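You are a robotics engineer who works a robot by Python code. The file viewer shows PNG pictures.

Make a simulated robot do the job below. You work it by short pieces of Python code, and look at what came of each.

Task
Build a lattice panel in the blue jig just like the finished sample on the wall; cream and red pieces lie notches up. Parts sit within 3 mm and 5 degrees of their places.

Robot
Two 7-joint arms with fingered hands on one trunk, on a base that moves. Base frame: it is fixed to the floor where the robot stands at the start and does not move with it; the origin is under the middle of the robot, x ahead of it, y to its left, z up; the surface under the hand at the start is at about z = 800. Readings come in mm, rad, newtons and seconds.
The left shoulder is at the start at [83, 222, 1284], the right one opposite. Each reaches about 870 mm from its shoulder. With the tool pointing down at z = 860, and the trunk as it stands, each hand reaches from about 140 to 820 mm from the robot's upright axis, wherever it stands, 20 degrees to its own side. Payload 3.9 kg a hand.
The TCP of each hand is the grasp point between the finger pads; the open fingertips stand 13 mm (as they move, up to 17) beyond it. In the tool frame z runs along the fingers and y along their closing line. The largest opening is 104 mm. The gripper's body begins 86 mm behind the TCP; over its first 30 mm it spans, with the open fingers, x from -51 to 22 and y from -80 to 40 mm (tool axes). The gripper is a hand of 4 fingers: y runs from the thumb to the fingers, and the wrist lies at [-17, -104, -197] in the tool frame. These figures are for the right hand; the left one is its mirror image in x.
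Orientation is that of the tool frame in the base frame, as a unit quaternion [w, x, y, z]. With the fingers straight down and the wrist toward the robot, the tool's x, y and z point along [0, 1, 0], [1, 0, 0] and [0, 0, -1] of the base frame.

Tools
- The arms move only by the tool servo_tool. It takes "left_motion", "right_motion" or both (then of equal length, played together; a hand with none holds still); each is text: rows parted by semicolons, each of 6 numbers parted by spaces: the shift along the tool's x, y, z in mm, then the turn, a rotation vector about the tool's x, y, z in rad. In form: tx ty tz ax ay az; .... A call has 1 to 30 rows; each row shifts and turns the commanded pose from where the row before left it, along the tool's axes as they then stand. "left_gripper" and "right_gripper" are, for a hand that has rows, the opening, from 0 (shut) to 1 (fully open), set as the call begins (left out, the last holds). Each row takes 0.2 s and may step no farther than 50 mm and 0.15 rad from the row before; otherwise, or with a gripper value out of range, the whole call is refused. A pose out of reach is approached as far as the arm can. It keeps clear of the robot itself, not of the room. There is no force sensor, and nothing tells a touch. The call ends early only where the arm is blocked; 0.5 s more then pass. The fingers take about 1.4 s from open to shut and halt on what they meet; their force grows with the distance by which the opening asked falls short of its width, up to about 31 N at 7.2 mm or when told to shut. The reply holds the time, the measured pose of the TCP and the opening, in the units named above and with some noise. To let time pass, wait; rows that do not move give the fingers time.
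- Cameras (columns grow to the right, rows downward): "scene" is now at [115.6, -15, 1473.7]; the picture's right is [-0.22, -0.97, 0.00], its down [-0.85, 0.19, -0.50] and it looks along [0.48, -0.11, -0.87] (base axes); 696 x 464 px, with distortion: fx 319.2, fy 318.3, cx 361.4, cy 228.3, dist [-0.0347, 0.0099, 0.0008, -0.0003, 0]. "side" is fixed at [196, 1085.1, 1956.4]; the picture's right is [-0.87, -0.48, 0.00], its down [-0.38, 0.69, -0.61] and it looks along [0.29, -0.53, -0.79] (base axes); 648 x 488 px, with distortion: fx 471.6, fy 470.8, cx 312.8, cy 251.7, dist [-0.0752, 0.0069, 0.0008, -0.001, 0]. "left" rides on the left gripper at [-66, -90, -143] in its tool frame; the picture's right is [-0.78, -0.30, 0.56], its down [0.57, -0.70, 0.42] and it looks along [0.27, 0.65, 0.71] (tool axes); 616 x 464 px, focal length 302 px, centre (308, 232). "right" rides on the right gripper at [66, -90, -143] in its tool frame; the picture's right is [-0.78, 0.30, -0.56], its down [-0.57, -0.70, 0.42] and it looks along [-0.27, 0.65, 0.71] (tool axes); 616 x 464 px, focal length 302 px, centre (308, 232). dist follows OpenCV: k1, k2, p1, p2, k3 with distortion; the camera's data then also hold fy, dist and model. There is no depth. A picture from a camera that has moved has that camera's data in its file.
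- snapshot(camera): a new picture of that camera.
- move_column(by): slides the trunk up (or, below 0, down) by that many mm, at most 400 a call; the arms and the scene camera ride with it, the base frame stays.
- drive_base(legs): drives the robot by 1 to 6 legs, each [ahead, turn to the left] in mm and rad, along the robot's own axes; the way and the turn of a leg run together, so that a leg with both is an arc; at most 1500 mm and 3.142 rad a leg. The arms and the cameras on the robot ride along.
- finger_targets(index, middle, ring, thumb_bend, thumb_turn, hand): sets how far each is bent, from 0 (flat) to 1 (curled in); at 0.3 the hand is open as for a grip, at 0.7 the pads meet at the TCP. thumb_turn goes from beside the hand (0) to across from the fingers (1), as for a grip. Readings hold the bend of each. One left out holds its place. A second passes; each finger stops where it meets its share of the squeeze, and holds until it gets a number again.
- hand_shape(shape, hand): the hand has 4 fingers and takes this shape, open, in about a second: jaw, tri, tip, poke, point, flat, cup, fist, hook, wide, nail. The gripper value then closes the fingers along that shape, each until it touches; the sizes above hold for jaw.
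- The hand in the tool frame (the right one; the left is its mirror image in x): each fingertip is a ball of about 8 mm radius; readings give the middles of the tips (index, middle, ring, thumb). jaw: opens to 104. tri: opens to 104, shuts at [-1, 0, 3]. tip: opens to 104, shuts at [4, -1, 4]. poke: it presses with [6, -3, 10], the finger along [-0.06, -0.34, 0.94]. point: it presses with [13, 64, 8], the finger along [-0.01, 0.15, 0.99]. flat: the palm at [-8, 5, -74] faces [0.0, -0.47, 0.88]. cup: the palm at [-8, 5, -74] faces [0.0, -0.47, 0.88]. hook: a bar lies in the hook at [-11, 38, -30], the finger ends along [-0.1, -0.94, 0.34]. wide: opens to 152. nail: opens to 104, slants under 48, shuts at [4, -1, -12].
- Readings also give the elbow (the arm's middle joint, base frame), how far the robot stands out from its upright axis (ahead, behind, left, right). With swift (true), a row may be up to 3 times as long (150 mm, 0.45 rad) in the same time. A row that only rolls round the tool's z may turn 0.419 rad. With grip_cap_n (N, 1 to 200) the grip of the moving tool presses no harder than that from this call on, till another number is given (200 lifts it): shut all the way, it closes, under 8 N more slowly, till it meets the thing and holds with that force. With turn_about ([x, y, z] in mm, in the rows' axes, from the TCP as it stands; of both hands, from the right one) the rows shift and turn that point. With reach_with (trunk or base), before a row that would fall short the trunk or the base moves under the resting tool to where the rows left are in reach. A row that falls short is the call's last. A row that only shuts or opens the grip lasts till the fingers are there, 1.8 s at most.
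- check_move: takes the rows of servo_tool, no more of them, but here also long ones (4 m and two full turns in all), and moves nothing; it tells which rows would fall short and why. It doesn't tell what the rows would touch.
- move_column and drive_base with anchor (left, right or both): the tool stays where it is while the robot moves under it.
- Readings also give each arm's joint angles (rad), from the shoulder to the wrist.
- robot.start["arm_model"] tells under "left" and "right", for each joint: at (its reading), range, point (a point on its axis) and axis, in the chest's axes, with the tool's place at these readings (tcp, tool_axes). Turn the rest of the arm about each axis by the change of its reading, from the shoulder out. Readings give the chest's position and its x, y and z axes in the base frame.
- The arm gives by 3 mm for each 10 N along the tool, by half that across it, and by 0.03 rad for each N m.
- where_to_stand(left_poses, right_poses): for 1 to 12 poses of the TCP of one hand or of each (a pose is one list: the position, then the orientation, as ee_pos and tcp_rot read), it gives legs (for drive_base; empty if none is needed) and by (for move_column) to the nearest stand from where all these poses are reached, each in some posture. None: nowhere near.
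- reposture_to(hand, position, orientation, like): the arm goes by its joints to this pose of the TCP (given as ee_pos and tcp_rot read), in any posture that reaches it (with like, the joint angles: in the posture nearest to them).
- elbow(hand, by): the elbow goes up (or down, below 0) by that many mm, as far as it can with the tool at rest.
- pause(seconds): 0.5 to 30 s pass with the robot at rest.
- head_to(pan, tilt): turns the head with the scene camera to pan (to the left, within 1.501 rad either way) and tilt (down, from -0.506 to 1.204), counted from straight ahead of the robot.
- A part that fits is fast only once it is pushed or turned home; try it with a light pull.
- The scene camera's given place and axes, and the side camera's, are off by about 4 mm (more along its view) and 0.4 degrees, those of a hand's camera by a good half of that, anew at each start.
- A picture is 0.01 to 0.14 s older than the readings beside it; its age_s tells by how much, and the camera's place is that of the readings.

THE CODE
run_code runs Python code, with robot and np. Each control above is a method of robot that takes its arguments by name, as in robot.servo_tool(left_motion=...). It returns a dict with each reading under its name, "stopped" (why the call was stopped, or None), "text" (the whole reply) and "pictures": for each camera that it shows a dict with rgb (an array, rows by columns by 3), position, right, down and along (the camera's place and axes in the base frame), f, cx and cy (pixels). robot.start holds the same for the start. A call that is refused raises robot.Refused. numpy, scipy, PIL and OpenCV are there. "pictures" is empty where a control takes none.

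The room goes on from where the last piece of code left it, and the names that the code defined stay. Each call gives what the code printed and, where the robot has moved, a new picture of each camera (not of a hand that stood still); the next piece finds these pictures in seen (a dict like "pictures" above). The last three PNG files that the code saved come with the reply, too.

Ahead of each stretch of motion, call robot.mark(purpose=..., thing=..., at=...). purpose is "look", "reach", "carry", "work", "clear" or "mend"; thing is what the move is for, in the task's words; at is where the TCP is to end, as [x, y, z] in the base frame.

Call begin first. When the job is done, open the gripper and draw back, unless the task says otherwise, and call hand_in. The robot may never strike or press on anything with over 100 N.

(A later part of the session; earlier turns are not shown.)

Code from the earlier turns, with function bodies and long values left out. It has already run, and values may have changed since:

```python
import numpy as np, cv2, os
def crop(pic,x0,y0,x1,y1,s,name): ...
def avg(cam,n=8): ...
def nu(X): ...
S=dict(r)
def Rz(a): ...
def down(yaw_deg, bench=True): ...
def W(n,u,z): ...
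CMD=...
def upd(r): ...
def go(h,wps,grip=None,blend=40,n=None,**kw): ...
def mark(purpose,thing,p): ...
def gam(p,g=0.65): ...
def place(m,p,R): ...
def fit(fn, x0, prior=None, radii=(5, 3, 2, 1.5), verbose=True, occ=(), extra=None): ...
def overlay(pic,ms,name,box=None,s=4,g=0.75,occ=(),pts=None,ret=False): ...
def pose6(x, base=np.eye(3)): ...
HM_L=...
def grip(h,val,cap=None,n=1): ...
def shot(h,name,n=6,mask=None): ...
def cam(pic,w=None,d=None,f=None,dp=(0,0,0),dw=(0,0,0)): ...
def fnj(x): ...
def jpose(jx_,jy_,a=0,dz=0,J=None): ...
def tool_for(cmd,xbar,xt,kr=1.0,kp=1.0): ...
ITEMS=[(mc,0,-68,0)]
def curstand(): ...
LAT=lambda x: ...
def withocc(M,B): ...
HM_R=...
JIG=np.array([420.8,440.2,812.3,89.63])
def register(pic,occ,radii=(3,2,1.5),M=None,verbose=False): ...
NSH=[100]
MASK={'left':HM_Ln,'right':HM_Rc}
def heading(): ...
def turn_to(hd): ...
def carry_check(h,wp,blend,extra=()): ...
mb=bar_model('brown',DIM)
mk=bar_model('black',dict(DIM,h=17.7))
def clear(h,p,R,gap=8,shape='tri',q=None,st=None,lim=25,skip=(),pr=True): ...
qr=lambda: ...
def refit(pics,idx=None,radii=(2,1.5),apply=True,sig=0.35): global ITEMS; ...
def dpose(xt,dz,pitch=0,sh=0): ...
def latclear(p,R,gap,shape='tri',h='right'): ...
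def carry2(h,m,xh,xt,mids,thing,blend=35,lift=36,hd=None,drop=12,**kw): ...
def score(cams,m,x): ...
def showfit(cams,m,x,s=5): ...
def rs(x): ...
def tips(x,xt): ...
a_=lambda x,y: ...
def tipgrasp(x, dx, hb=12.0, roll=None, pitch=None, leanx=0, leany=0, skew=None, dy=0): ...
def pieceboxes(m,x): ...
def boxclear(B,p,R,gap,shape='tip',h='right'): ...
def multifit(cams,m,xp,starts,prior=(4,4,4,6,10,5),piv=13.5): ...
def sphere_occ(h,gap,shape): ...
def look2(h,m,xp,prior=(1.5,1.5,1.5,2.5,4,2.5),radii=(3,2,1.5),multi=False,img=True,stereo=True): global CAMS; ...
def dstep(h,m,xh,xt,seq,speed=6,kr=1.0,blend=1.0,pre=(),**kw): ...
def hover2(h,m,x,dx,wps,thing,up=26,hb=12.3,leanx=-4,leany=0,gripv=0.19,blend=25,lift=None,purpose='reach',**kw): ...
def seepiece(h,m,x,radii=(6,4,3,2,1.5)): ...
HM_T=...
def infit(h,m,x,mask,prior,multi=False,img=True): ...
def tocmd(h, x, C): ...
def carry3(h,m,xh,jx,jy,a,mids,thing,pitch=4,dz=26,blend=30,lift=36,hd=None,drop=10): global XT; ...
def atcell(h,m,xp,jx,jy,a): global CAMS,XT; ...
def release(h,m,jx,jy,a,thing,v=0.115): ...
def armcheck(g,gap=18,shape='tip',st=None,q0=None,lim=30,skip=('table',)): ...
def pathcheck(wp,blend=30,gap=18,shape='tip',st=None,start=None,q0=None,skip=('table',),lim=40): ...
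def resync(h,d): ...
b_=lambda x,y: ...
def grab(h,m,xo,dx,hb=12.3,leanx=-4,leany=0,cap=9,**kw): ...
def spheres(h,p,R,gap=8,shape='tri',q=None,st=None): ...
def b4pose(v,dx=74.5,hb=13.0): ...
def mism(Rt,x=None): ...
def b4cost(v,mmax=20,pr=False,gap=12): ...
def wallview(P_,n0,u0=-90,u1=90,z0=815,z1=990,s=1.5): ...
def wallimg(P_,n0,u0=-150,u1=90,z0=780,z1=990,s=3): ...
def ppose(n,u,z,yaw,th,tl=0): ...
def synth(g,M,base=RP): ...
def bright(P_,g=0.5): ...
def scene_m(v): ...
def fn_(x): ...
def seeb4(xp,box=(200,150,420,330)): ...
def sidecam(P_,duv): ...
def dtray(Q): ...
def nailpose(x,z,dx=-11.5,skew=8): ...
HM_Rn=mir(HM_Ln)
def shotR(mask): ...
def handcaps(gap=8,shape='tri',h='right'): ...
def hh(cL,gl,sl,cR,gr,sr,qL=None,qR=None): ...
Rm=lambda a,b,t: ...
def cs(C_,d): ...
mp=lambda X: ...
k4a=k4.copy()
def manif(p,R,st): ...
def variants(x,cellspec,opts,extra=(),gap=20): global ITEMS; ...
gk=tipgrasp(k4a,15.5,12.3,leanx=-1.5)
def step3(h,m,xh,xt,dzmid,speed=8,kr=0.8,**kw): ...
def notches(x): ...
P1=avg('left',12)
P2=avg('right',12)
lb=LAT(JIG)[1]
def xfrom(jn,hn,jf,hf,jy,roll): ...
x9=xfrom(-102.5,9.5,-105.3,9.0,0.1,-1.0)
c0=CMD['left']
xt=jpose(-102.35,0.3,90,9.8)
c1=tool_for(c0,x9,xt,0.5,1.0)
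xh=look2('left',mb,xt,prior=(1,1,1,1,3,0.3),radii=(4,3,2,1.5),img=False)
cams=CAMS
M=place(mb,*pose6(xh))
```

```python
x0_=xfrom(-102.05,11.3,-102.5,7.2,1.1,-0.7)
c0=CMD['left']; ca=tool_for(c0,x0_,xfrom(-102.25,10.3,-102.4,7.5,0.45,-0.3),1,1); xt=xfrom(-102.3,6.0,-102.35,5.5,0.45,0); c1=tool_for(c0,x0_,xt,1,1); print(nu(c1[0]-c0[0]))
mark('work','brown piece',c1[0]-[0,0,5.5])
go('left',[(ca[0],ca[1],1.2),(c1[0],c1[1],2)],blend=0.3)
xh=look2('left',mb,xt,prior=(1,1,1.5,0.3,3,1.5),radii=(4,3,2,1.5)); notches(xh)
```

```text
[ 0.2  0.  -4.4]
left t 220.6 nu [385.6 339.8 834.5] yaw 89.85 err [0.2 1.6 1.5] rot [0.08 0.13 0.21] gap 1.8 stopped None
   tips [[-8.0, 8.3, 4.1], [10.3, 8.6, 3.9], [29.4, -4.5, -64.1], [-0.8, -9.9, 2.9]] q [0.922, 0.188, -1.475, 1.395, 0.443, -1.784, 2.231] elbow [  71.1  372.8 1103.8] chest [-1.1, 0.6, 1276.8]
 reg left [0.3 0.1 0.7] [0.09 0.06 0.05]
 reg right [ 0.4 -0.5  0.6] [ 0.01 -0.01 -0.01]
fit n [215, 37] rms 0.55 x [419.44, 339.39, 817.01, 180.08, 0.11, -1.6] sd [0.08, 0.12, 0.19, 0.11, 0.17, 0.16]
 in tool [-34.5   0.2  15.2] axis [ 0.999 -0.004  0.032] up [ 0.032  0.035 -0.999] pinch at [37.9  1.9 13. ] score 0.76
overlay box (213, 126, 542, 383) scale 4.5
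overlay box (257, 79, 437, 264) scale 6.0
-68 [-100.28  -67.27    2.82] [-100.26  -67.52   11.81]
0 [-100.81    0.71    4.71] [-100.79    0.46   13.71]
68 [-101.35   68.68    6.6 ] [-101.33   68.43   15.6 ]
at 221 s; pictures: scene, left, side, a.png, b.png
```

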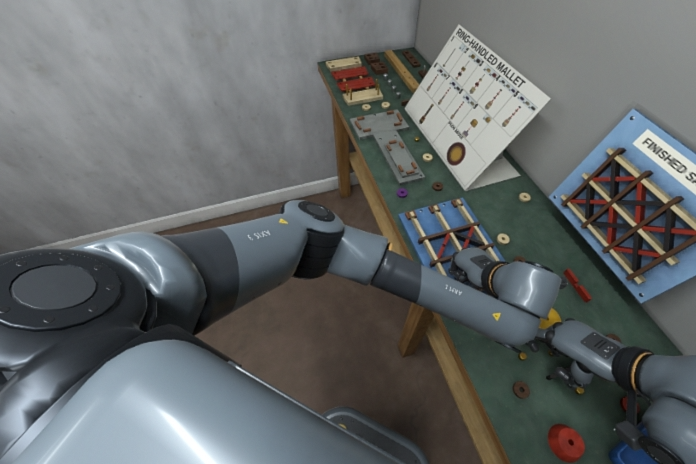

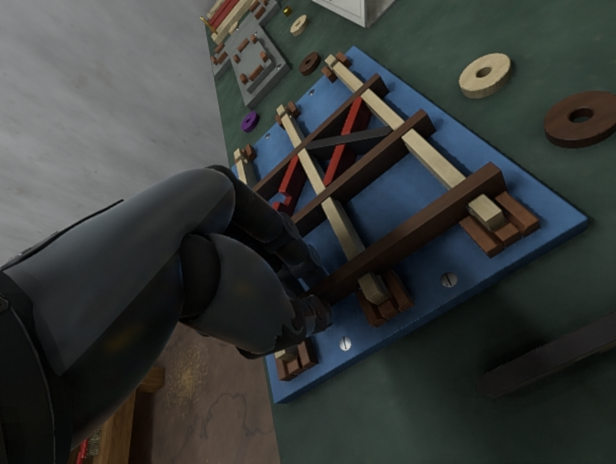

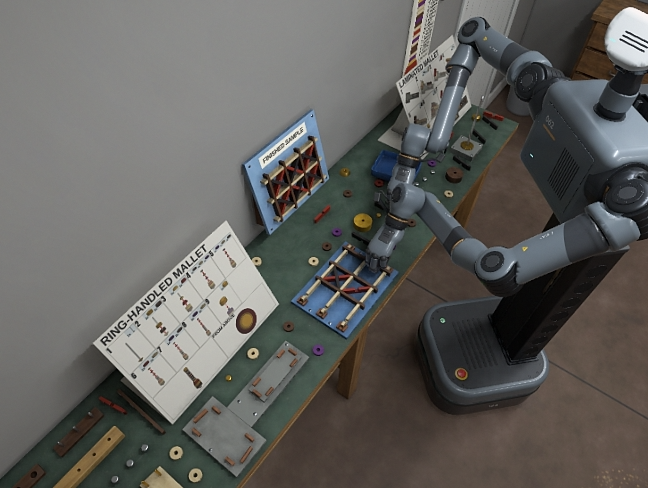

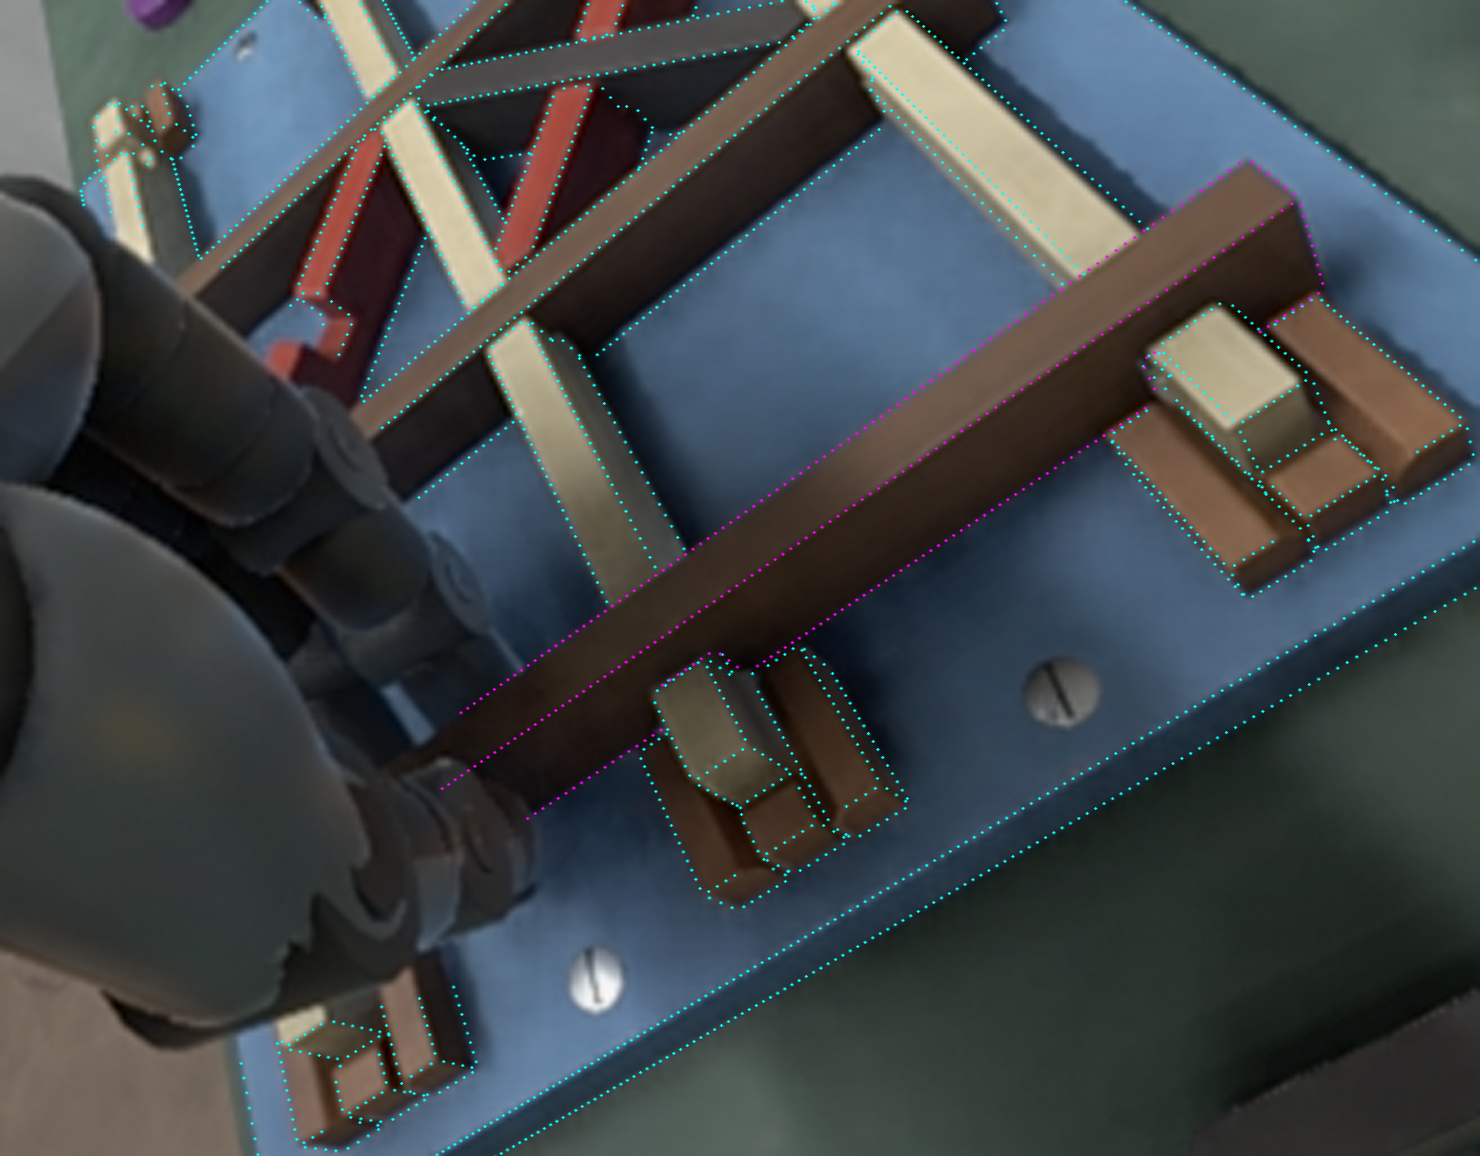

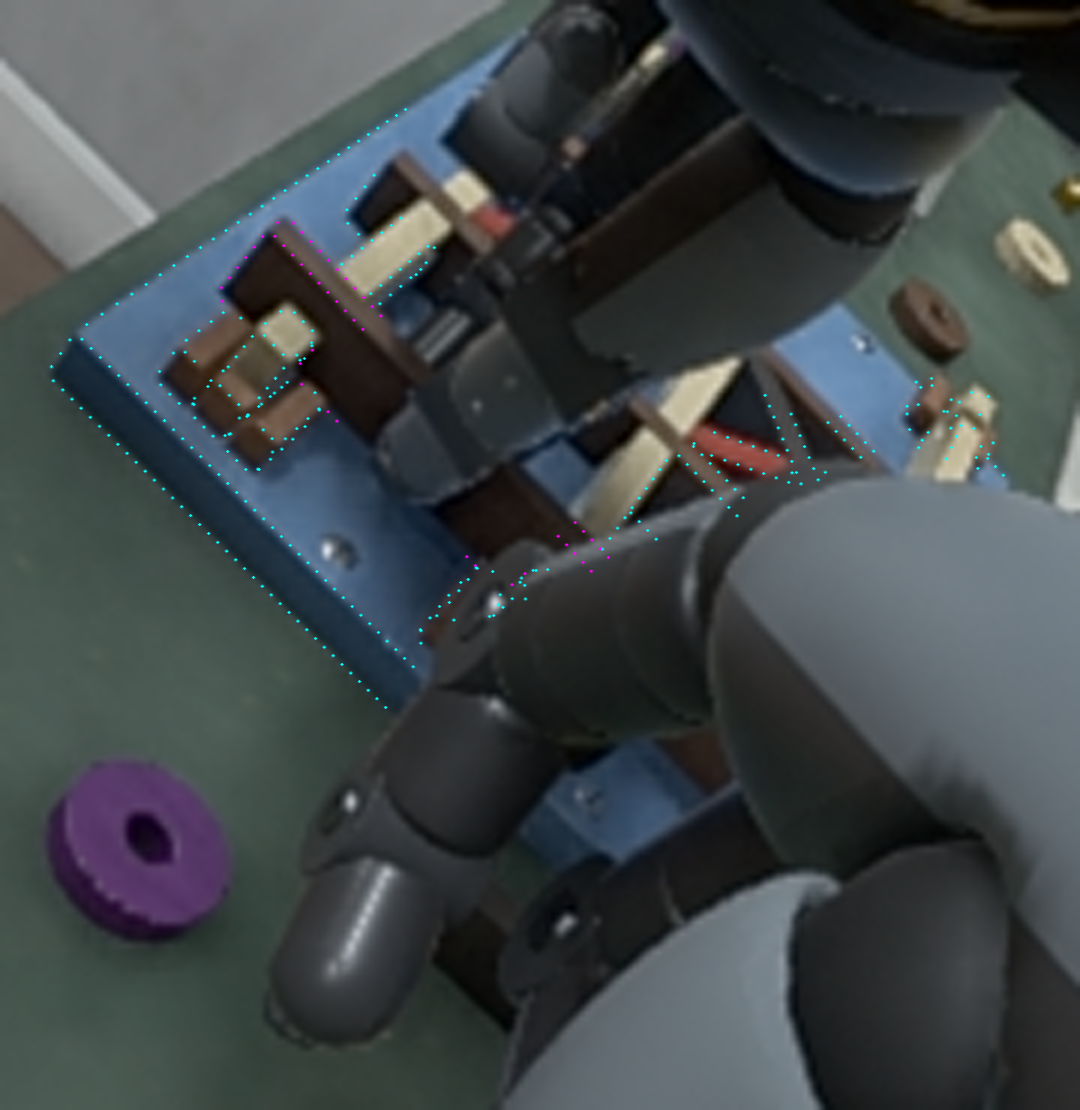

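```python
x0_=xfrom(-101.35,6.6,-101.2,4.3,0.7,0.1)
c0=CMD['left']; xt=xfrom(-102.1,0.2,-102.1,0.2,0.45,0); c1=tool_for(c0,x0_,xt,1,1); print(nu(c1[0]-c0[0]))
go('left',[(c1[0],c1[1],2.5)],blend=0.3)
xh=look2('left',mb,xt,prior=(1,1,1.5,0.3,3,1.5),radii=(4,3,2,1.5)); notches(xh)
```

```text
[-0.  -0.8 -5.8]
left t 221.5 nu [385.8 337.4 828.2] yaw 89.87 err [ 0.4 -0.   1.1] rot [-0.08 -0.03  0.25] gap 1.8 stopped None
   tips [[-8.0, 8.3, 4.1], [10.3, 8.6, 3.9], [29.4, -4.5, -64.1], [-0.8, -9.9, 2.9]] q [0.909, 0.187, -1.485, 1.389, 0.426, -1.766, 2.248] elbow [  69.3  371.6 1102.5] chest [-1.0, 0.6, 1276.8]
 reg left [ 0.3 -0.2  0.6] [0.05 0.02 0.11]
 reg right [ 0.4 -0.2  0.4] [ 0.   -0.01 -0.  ]
fit n [165, 31] rms 0.54 x [419.45, 337.68, 811.6, 179.79, 1.23, -0.37] sd [0.07, 0.17, 0.16, 0.12, 0.38, 0.16]
 in tool [-34.3  -0.4  15. ] axis [0.999 0.001 0.037] up [ 0.037  0.058 -0.998] pinch at [37.6  1.8 13. ] score 0.81
overlay box (213, 126, 542, 383) scale 4.5
overlay box (254, 84, 435, 266) scale 6.5
-68 [-102.33  -67.31   -1.14] [-102.14  -67.37    7.86]
0 [-102.52    0.69   -0.7 ] [-102.33    0.63    8.3 ]
68 [-102.71   68.69   -0.25] [-102.52   68.63    8.74]
at 222 s; pictures: scene, left, side, a.png, b.png
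```

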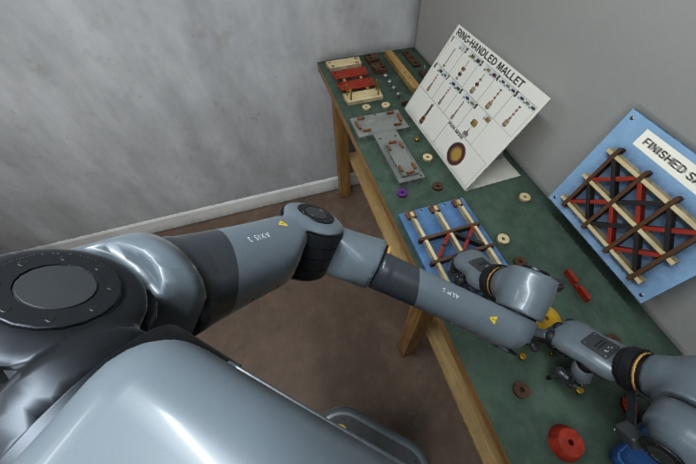

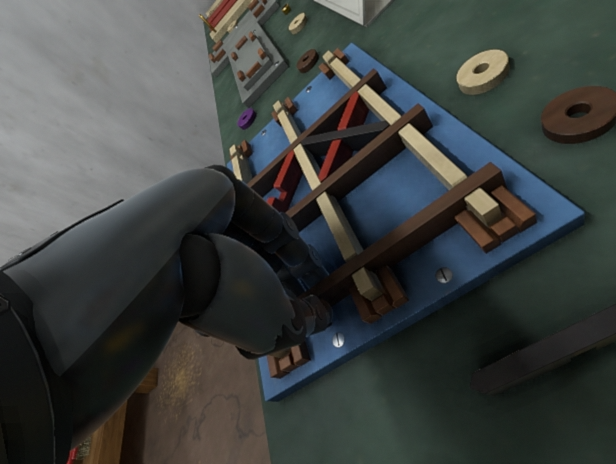

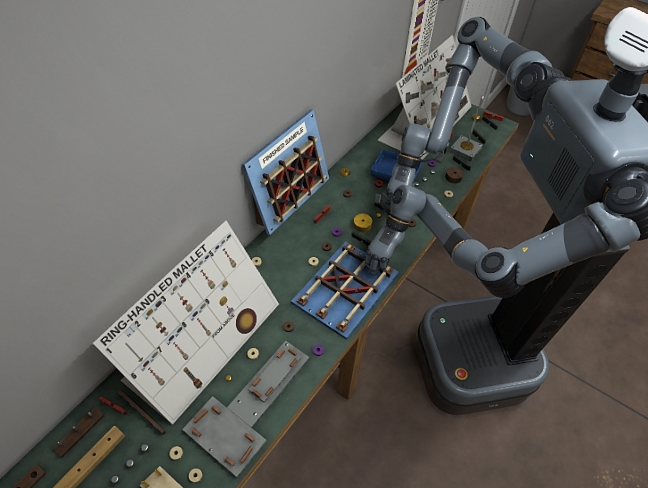

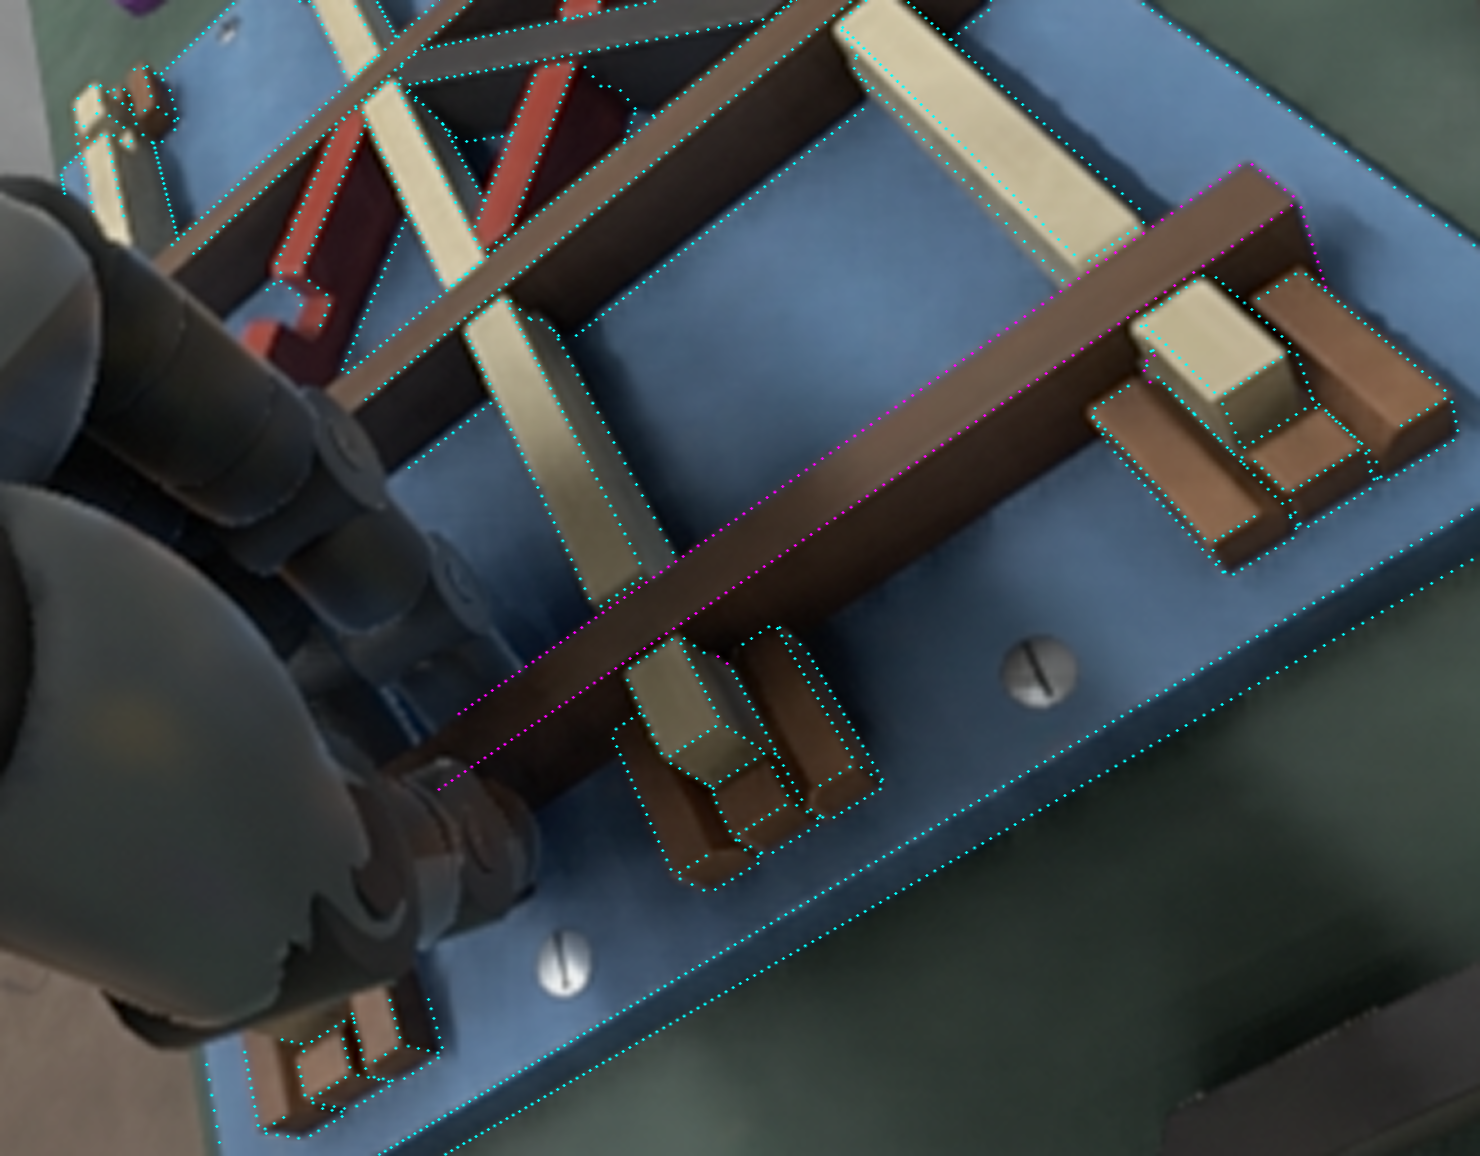

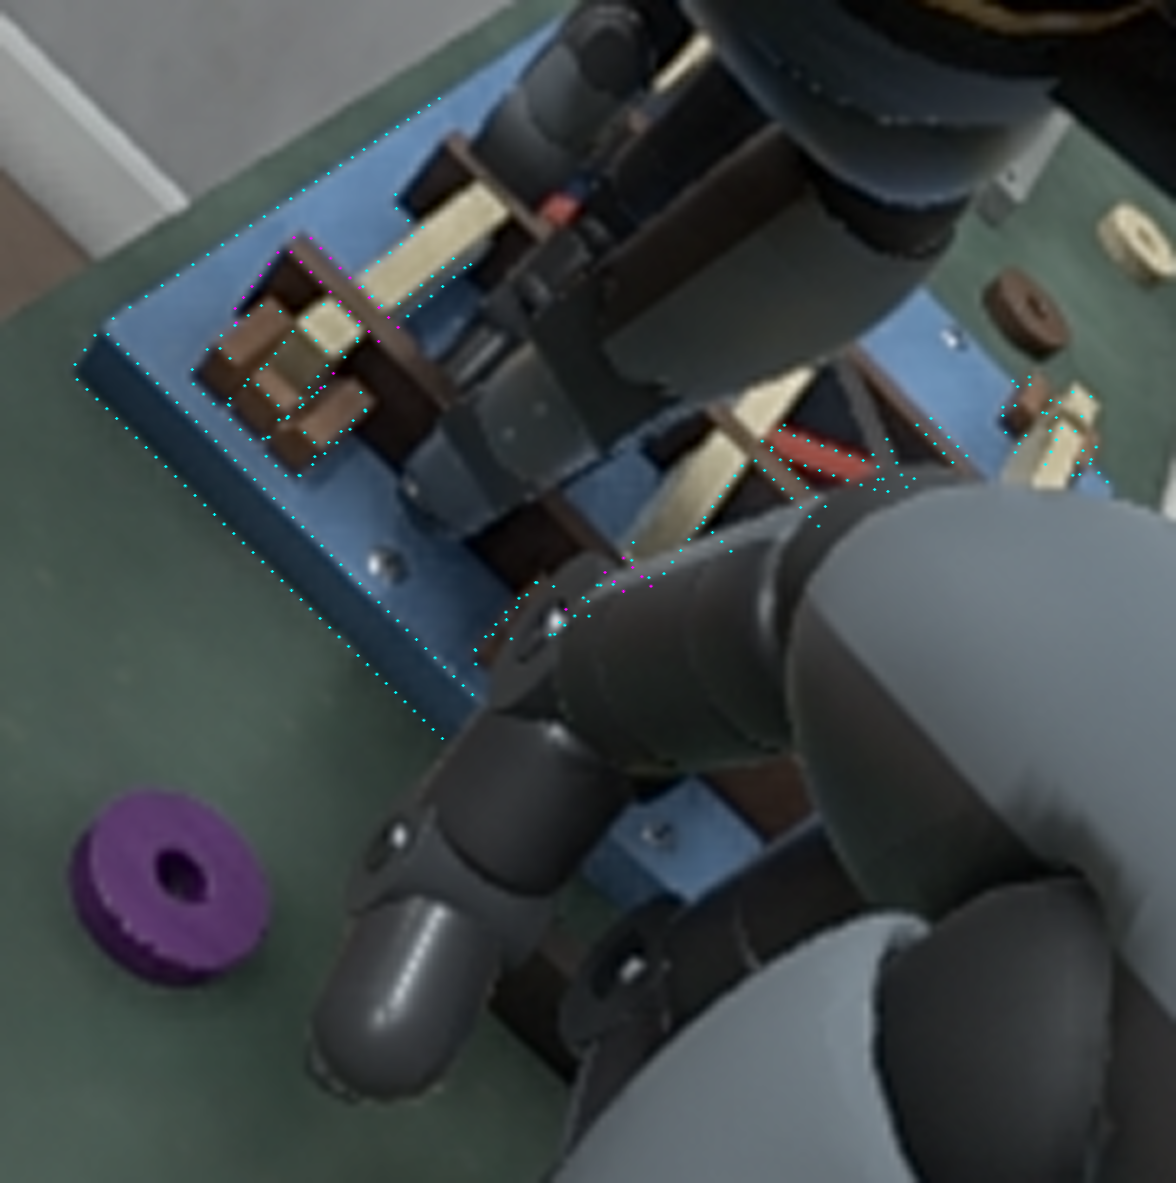

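```python
PARKL=(W(165,590,936),down(-22))
c=CMD['left']; wl=[(c[0]+[0,0,42],c[1],15),(W(320,450,935),down(40)),(PARKL[0],PARKL[1])]
assert carry_check('left',wl,25,[])
mark('clear','brown piece',PARKL[0])
grip('left',0.2)
ITEMS.append((mb,-102.3,0.55,90)); MASK['left']=HM_L
go('left',wl,blend=25)
NSH[0]+=1; B=shot('left','l%d'%NSH[0],n=6,mask=HM_L); A=shot('right','r%d'%NSH[0],n=6,mask=HM_Rn+HM_R)
refit([(B,[]),(A,[])],sig=0.4)
CL,_=register(B,[]); overlay(CL,[LAT(JIG)],'a.png',box=(200,30,560,300),s=4,g=0.6)
# sweep check for the base turn
def turncheck(hd,shape='tip',gap=20,lim=40):
    st0=curstand(); q=qr(); worst={}
    for a in np.linspace(heading(),hd,25):
        D=Rz(np.radians(a-heading())); o=np.array([st0[0],st0[1],0]); p=o+D@(CMD['right'][0]-o); R=D@CMD['right'][1]; st_=(st0[0],st0[1],st0[2]+np.radians(a-heading()),st0[3])
        for k,v in clear('right',p,R,gap,shape,q,st_,skip=('table',),pr=False).items():
            if k not in worst or v[0]<worst[k][0]: worst[k]=v+(round(a),)
    print('turn',{k:v for k,v in worst.items() if v[0]<lim})
turncheck(-6)
```

```text
18 every row is in reach
left t 223.0 nu [386.2 336.9 828.5] yaw 89.75 err [ 0.8 -0.5  1.4] rot [ 0.03 -0.04  0.14] gap 19.5 stopped None
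   tips [[-7.8, 17.9, 4.4], [11.4, 17.7, 3.8], [30.1, -7.1, -55.5], [0.5, -18.5, 2.3]] q [0.911, 0.187, -1.485, 1.391, 0.426, -1.766, 2.248] elbow [  69.3  371.6 1102.5] chest [-1.0, 0.5, 1276.8]
left t 227.0 nu [165.5 590.6 937.2] yaw -22.14 err [0.5 0.6 1.2] rot [ 0.    0.   -0.14] gap 19.8 stopped None
   tips [[-7.8, 17.9, 4.4], [11.4, 17.7, 3.8], [30.0, -7.0, -54.2], [0.5, -18.5, 2.3]] q [1.119, 1.468, -1.475, 1.766, 2.213, -0.681, -1.044] elbow [-188.1  491.6 1310.3] chest [-0.4, 1.1, 1280.8]
 reg left [1.3 1.4 2.6] [-0.04 -0.09  0.09]
 reg right [ 0.4 -0.5  0.8] [0.01 0.01 0.01]
0 [ -0.35 -67.18  -0.24]
1 [-0.5   0.2  -0.18]
2 [-0.32 68.08 -0.27]
3 [34.09 -0.38 89.76]
4 [-33.66  -0.29  89.98]
5 [  0.48  34.44 133.89]
6 [  1.01 -33.05 134.35]
7 [  0.35 -34.39  45.33]
8 [-102.93    0.15   90.  ]
 reg left [1.2 1.7 3. ] [-0.03 -0.05  0.07]
overlay box (200, 30, 560, 300) scale 4.0
turn {'rod': (21.7, 'wr6', 3), 'tray': (38.2, 'thumb', 26), 'cone': (22.7, 'index', 26), 'browndisk': (32.1, 'thumb', 5)}
at 227 s; pictures: scene, left, side, a.png
```

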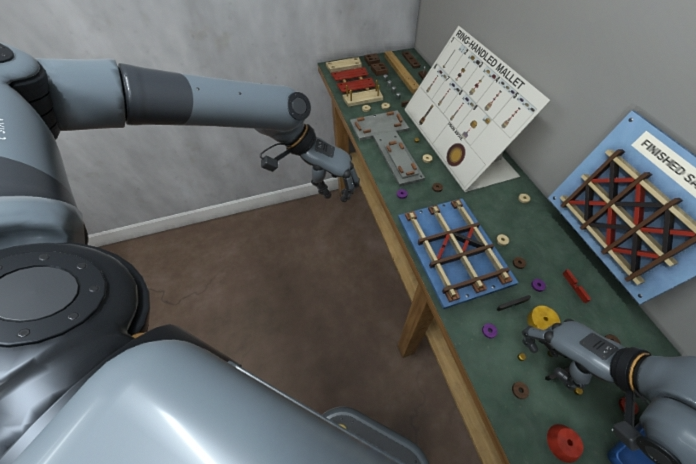

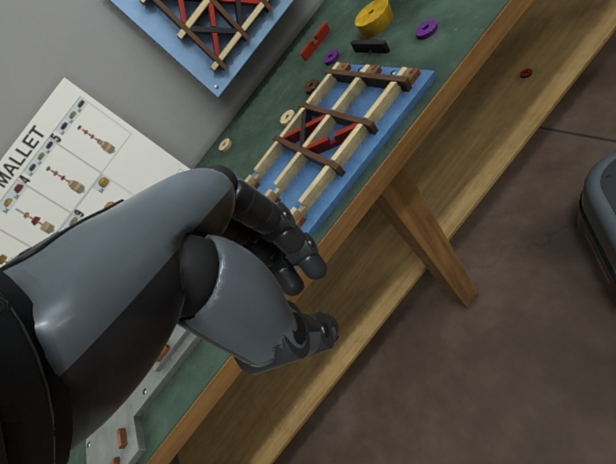

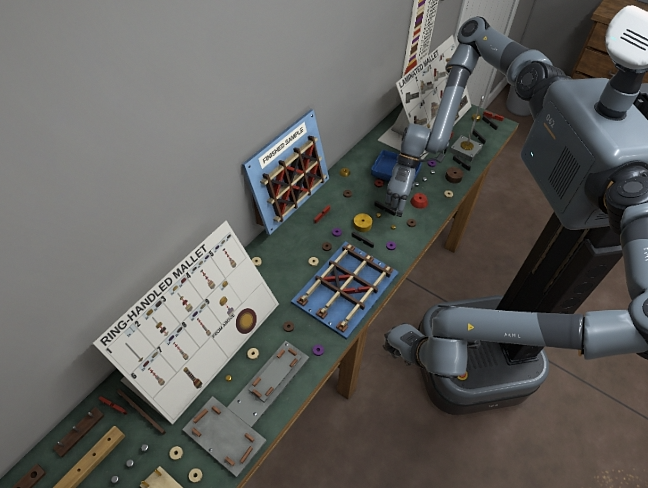

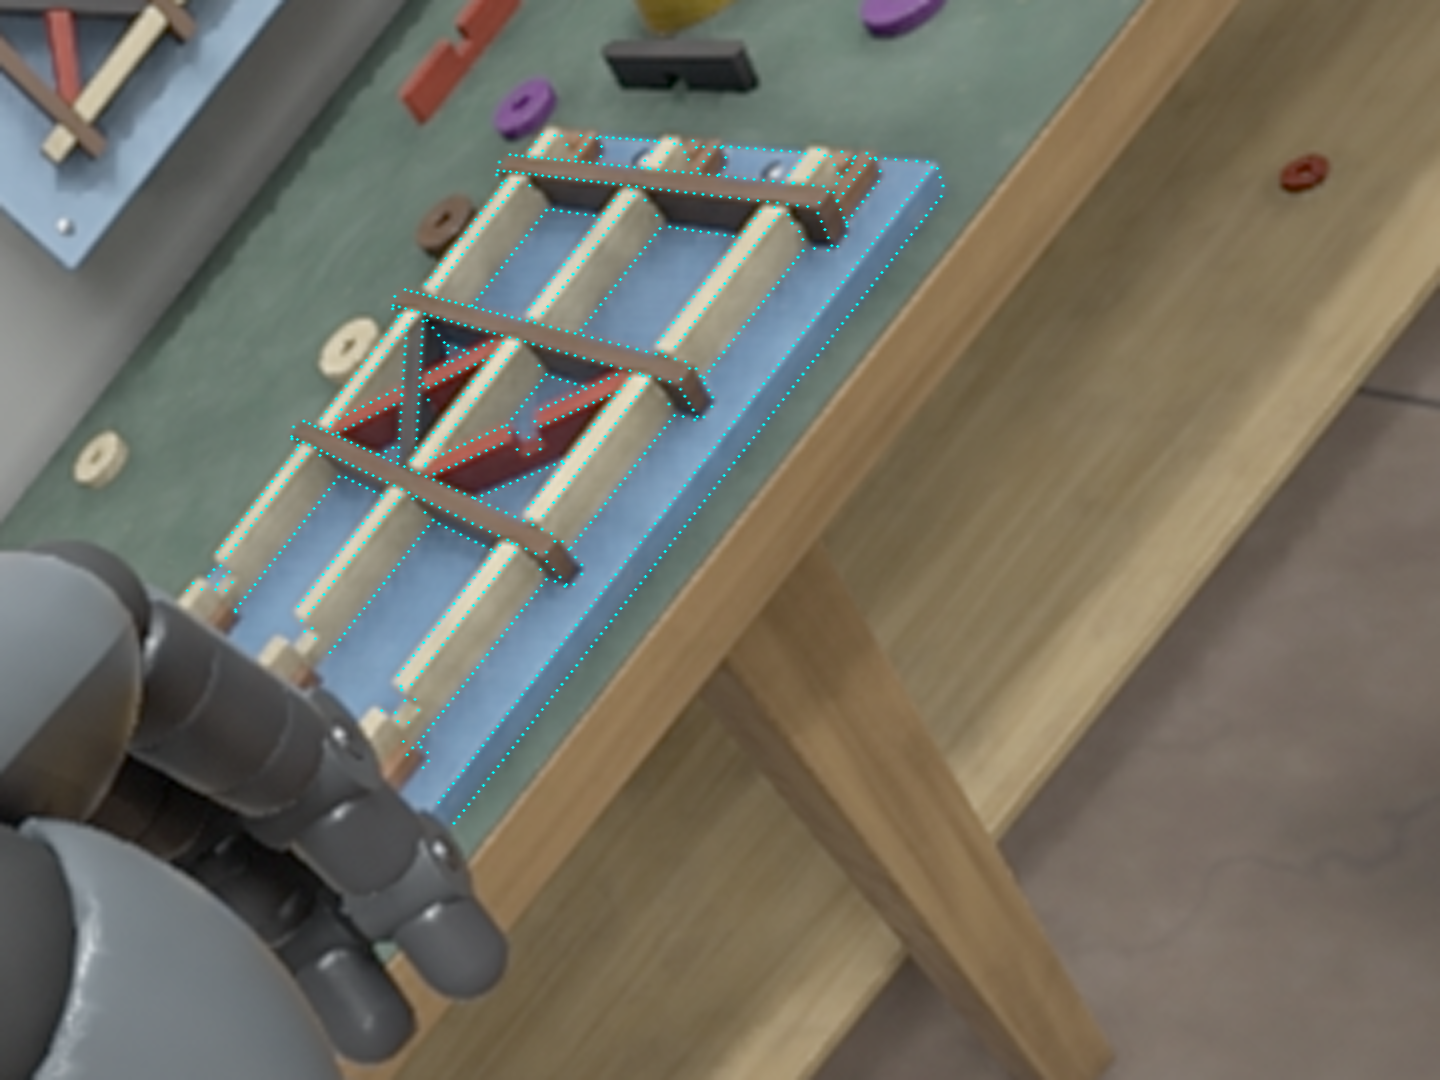

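```python
turncheck(-6,'tip',100)
mark('reach','black piece',gk[0])
upd(robot.hand_shape(shape='tip',hand='right'))
turn_to(-6)
MASK['right']=HM_T
x=k4a.copy(); g=tipgrasp(x,15.5,12.3,leanx=-1.5)
pathcheck([(g[0]+[0,0,26],g[1],10),(g[0],g[1],10)],10,20)
NSH[0]+=1; A=shot('right','r%d'%NSH[0],n=6); C=cam(A)
overlay(C,[place(mk,*pose6(x))],'a.png',box=(0,0,616,464),s=2.4,g=0.6)
```

```text
turn {'rod': (21.7, 'wr6', 3), 'tray': (36.7, 'index', 15), 'cone': (21.9, 'thumb', 37), 'browndisk': (31.1, 'thumb', 11)}
turn took 3.1 heading -5.93 base [  -0.7    1.2 1280.8] None
right t 231.0 nu [ 374.1 -246.7  873.9] yaw 49.07 err [-0.1 -0.1  0. ] rot [0.39 0.05 0.19] gap 98.6 stopped None
   tips [[11.4, 58.0, 2.9], [-10.7, -3.1, -46.2], [-30.1, -6.6, -53.9], [-0.1, -59.7, 1.1]] q [0.428, 1.548, -1.223, 2.292, 0.85, -0.318, 0.18] elbow [  86.  -518.4 1260.1] chest [-0.5, 1.3, 1280.8]
left t 231.0 nu [562.1 242.2 936.3] yaw -73.11 err [0.2 0.  0.1] rot [-0.02  0.23 -0.01] gap 19.8 stopped None
   tips [[-7.8, 17.9, 4.4], [11.4, 17.7, 3.8], [30.0, -7.0, -54.2], [0.5, -18.5, 2.3]] q [1.117, 1.466, -1.473, 1.763, 2.213, -0.684, -1.04] elbow [ 264.9  457.5 1308.2] chest [-0.5, 1.3, 1280.8]
7 rows; end q [ 0.35  1.39 -1.23  2.13  0.73 -0.29  0.18] e 0.1 {'rod': (26.9, 'palm', [375.0, -247.0, 830.0]), 'rodplate': (13.6, 'thumb', [375.0, -247.0, 816.0]), 'browndisk': (11.5, 'index', [375.0, -247.0, 816.0])}
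overlay box (0, 0, 616, 464) scale 2.0
at 231 s; pictures: scene, right, left, side, a.png
```

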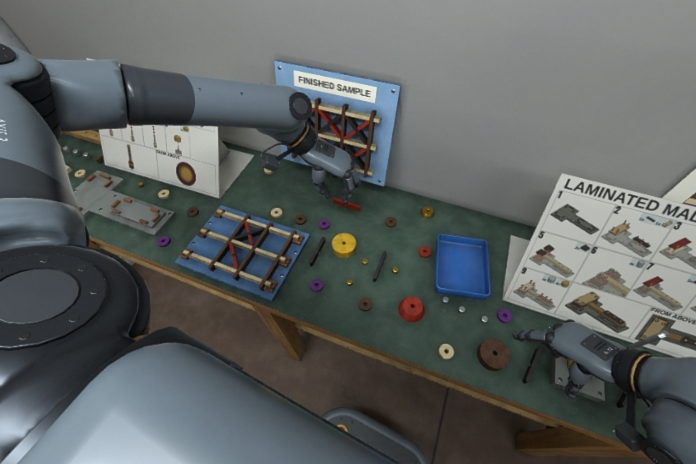

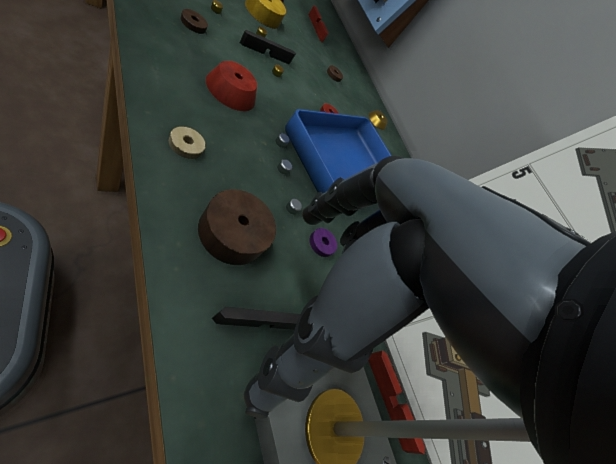

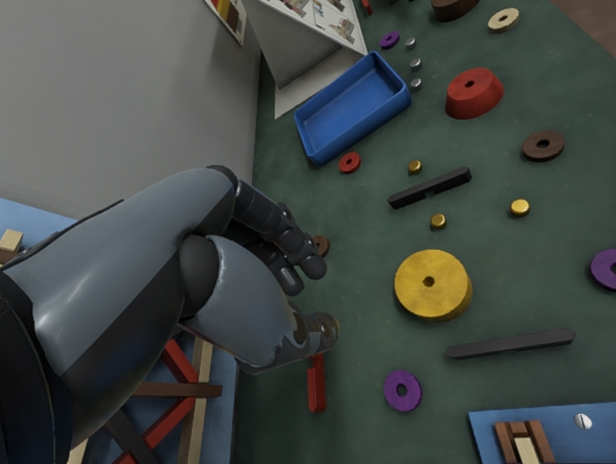

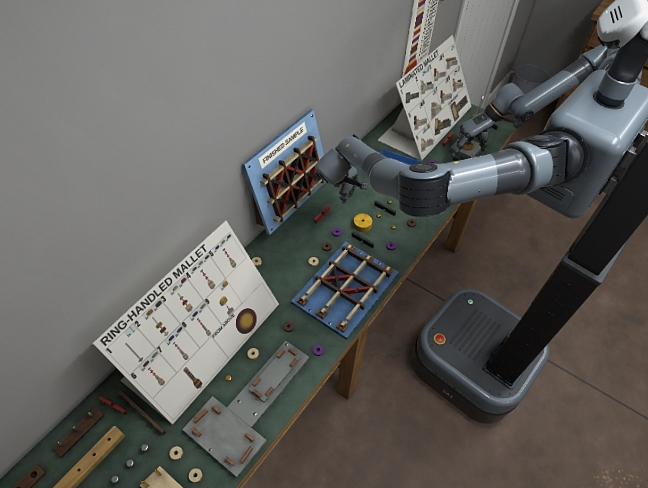

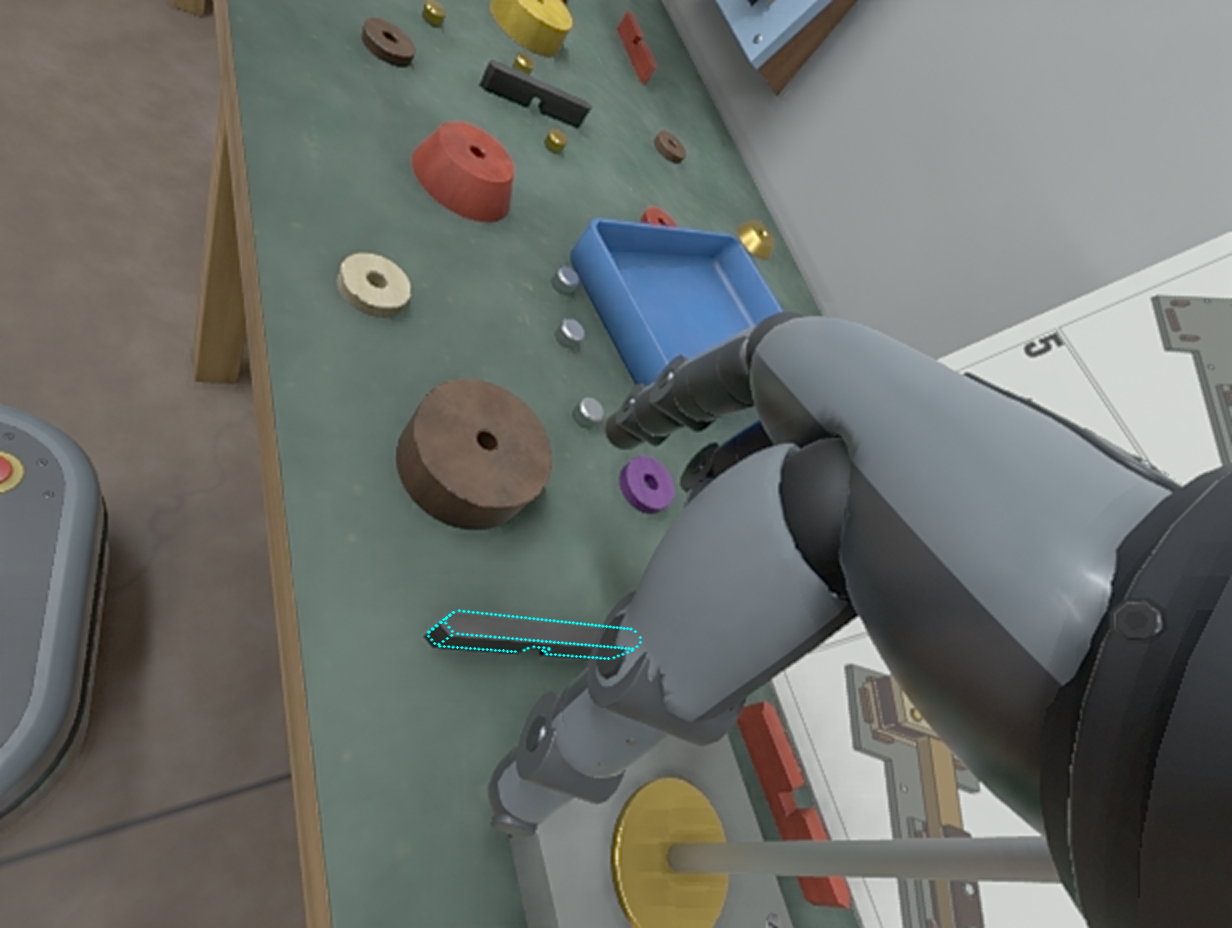

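```python
g=tipgrasp(x,15.5,12.3,leanx=-1.5)
mark('reach','black piece',g[0])
go('right',[(g[0]+[0,0,24],g[1],7)],grip=0.19)
xo=seepiece('right',mk,x,radii=(4,3,2,1.5))
```

```text
right t 232.6 nu [ 375.2 -248.1  840.5] yaw 49.07 err [ 0.3 -0.7  0.6] rot [0.39 0.05 0.25] gap 25.6 stopped None
   tips [[7.1, 15.6, 4.0], [-11.4, -2.7, -46.9], [-30.6, -6.1, -55.1], [0.0, -23.4, 2.9]] q [0.386, 1.456, -1.234, 2.197, 0.789, -0.3, 0.171] elbow [  87.6 -516.9 1234.3] chest [-0.9, 1.4, 1280.8]
fit n [65] rms 0.48 x [384.28, -251.25, 800.2, 163.91] sd [0.16, 0.14, 0.29, 0.24]
overlay box (166, 230, 395, 370) scale 4.0
 moved [-1.7 -1.1 -0.1  0.1  0.   0. ]
 pinch at [13.9 -1.6 36.2]
at 233 s; pictures: scene, right, side, a.png
```

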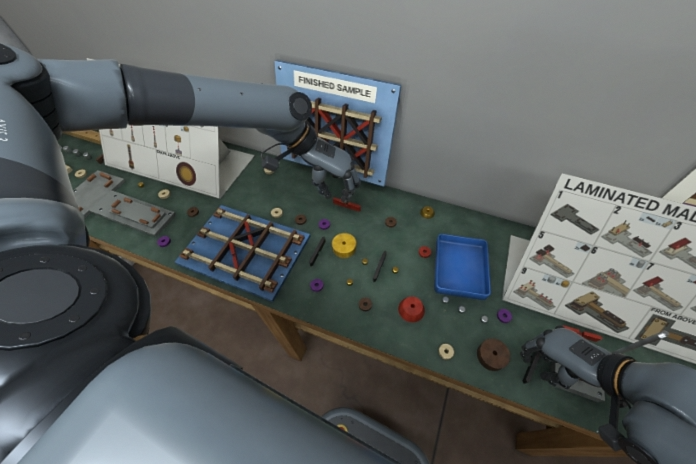

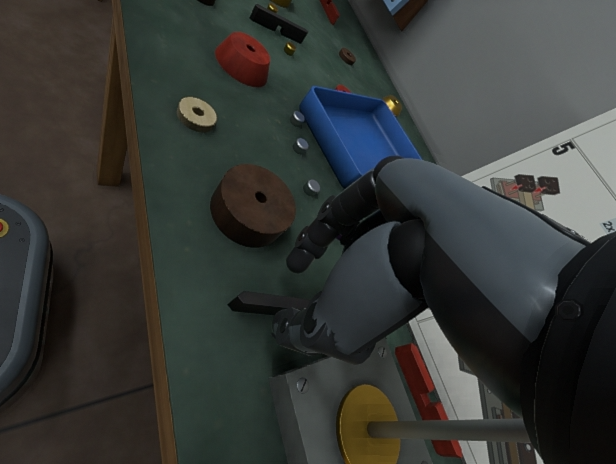

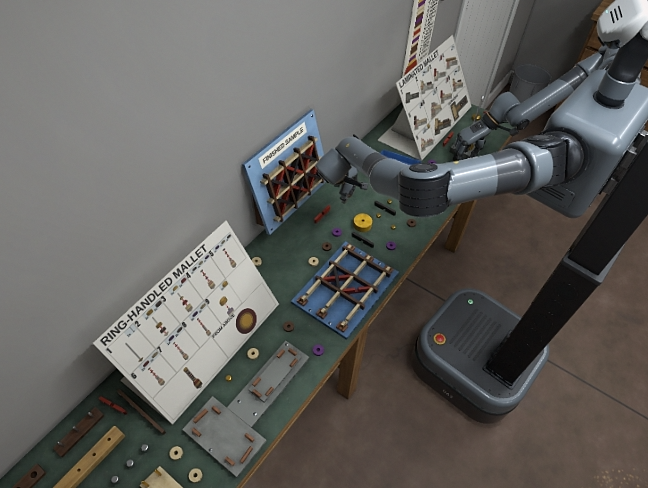

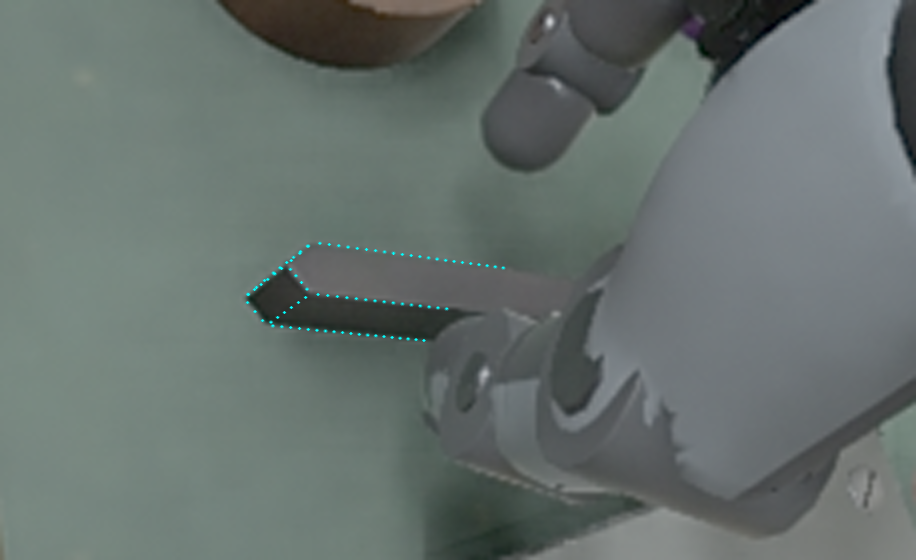

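```python
xh=grab('right',mk,xo,15.5,leanx=-1.5)
```

```text
right t 233.9 nu [ 375.2 -249.2  816.4] yaw 49.07 err [ 2.  -0.7  0.5] rot [0.39 0.05 0.18] gap 20.2 stopped None
   tips [[8.5, 16.2, 3.4], [-10.8, -2.4, -46.6], [-30.0, -6.4, -54.1], [0.3, -19.2, 3.1]] q [0.353, 1.4, -1.239, 2.133, 0.752, -0.279, 0.162] elbow [  88.2 -507.5 1214.8] chest [-0.9, 1.3, 1280.8]
fit n [73] rms 0.51 x [385.61, -251.07, 799.84, 163.91, 0.1, 0.34] sd [0.27, 0.17, 0.46, 0.23, 0.25, 0.26]
 pinch at [16.2  0.7 13.3] axis [ 0.908 -0.418  0.01 ] up [ 0.025  0.031 -0.999] score 0.85
overlay box (205, 224, 398, 359) scale 5.0
 moved [ 1.3  0.2 -0.5 -0.   0.1  0.3]
right t 235.6 nu [ 375.2 -249.1  816.2] yaw 49.07 err [ 2.1 -0.6  0.3] rot [0.39 0.05 0.18] gap 3.9 stopped None
   tips [[6.9, 7.0, 3.8], [-11.0, -2.4, -53.4], [-30.3, -7.4, -61.6], [-1.7, -10.2, 1.8]] q [0.351, 1.398, -1.239, 2.131, 0.752, -0.281, 0.162] elbow [  88.2 -507.5 1214.8] chest [-0.8, 1.3, 1280.8]
   [ 0.81 44.31] [ 387.5  -248.86  799.85  168.84    0.88   -0.53]
   [ 0.8  44.24] [ 387.49 -248.88  799.87  168.81    0.87   -0.52]
   [ 0.8  44.19] [ 387.51 -248.92  799.88  168.71    0.86   -0.45]
fit n [50] rms 0.52 x [387.58, -248.76, 799.68, 168.97, 0.91, -0.59] sd [0.37, 0.3, 0.65, 0.46, 0.32, 0.5]
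 pinch at [17.9  2.  13. ] axis [ 0.868 -0.497 -0.01 ] up [ 0.017  0.05  -0.999] score 0.80
overlay box (207, 225, 397, 351) scale 5.0
at 236 s; pictures: scene, right, side, a.png
```

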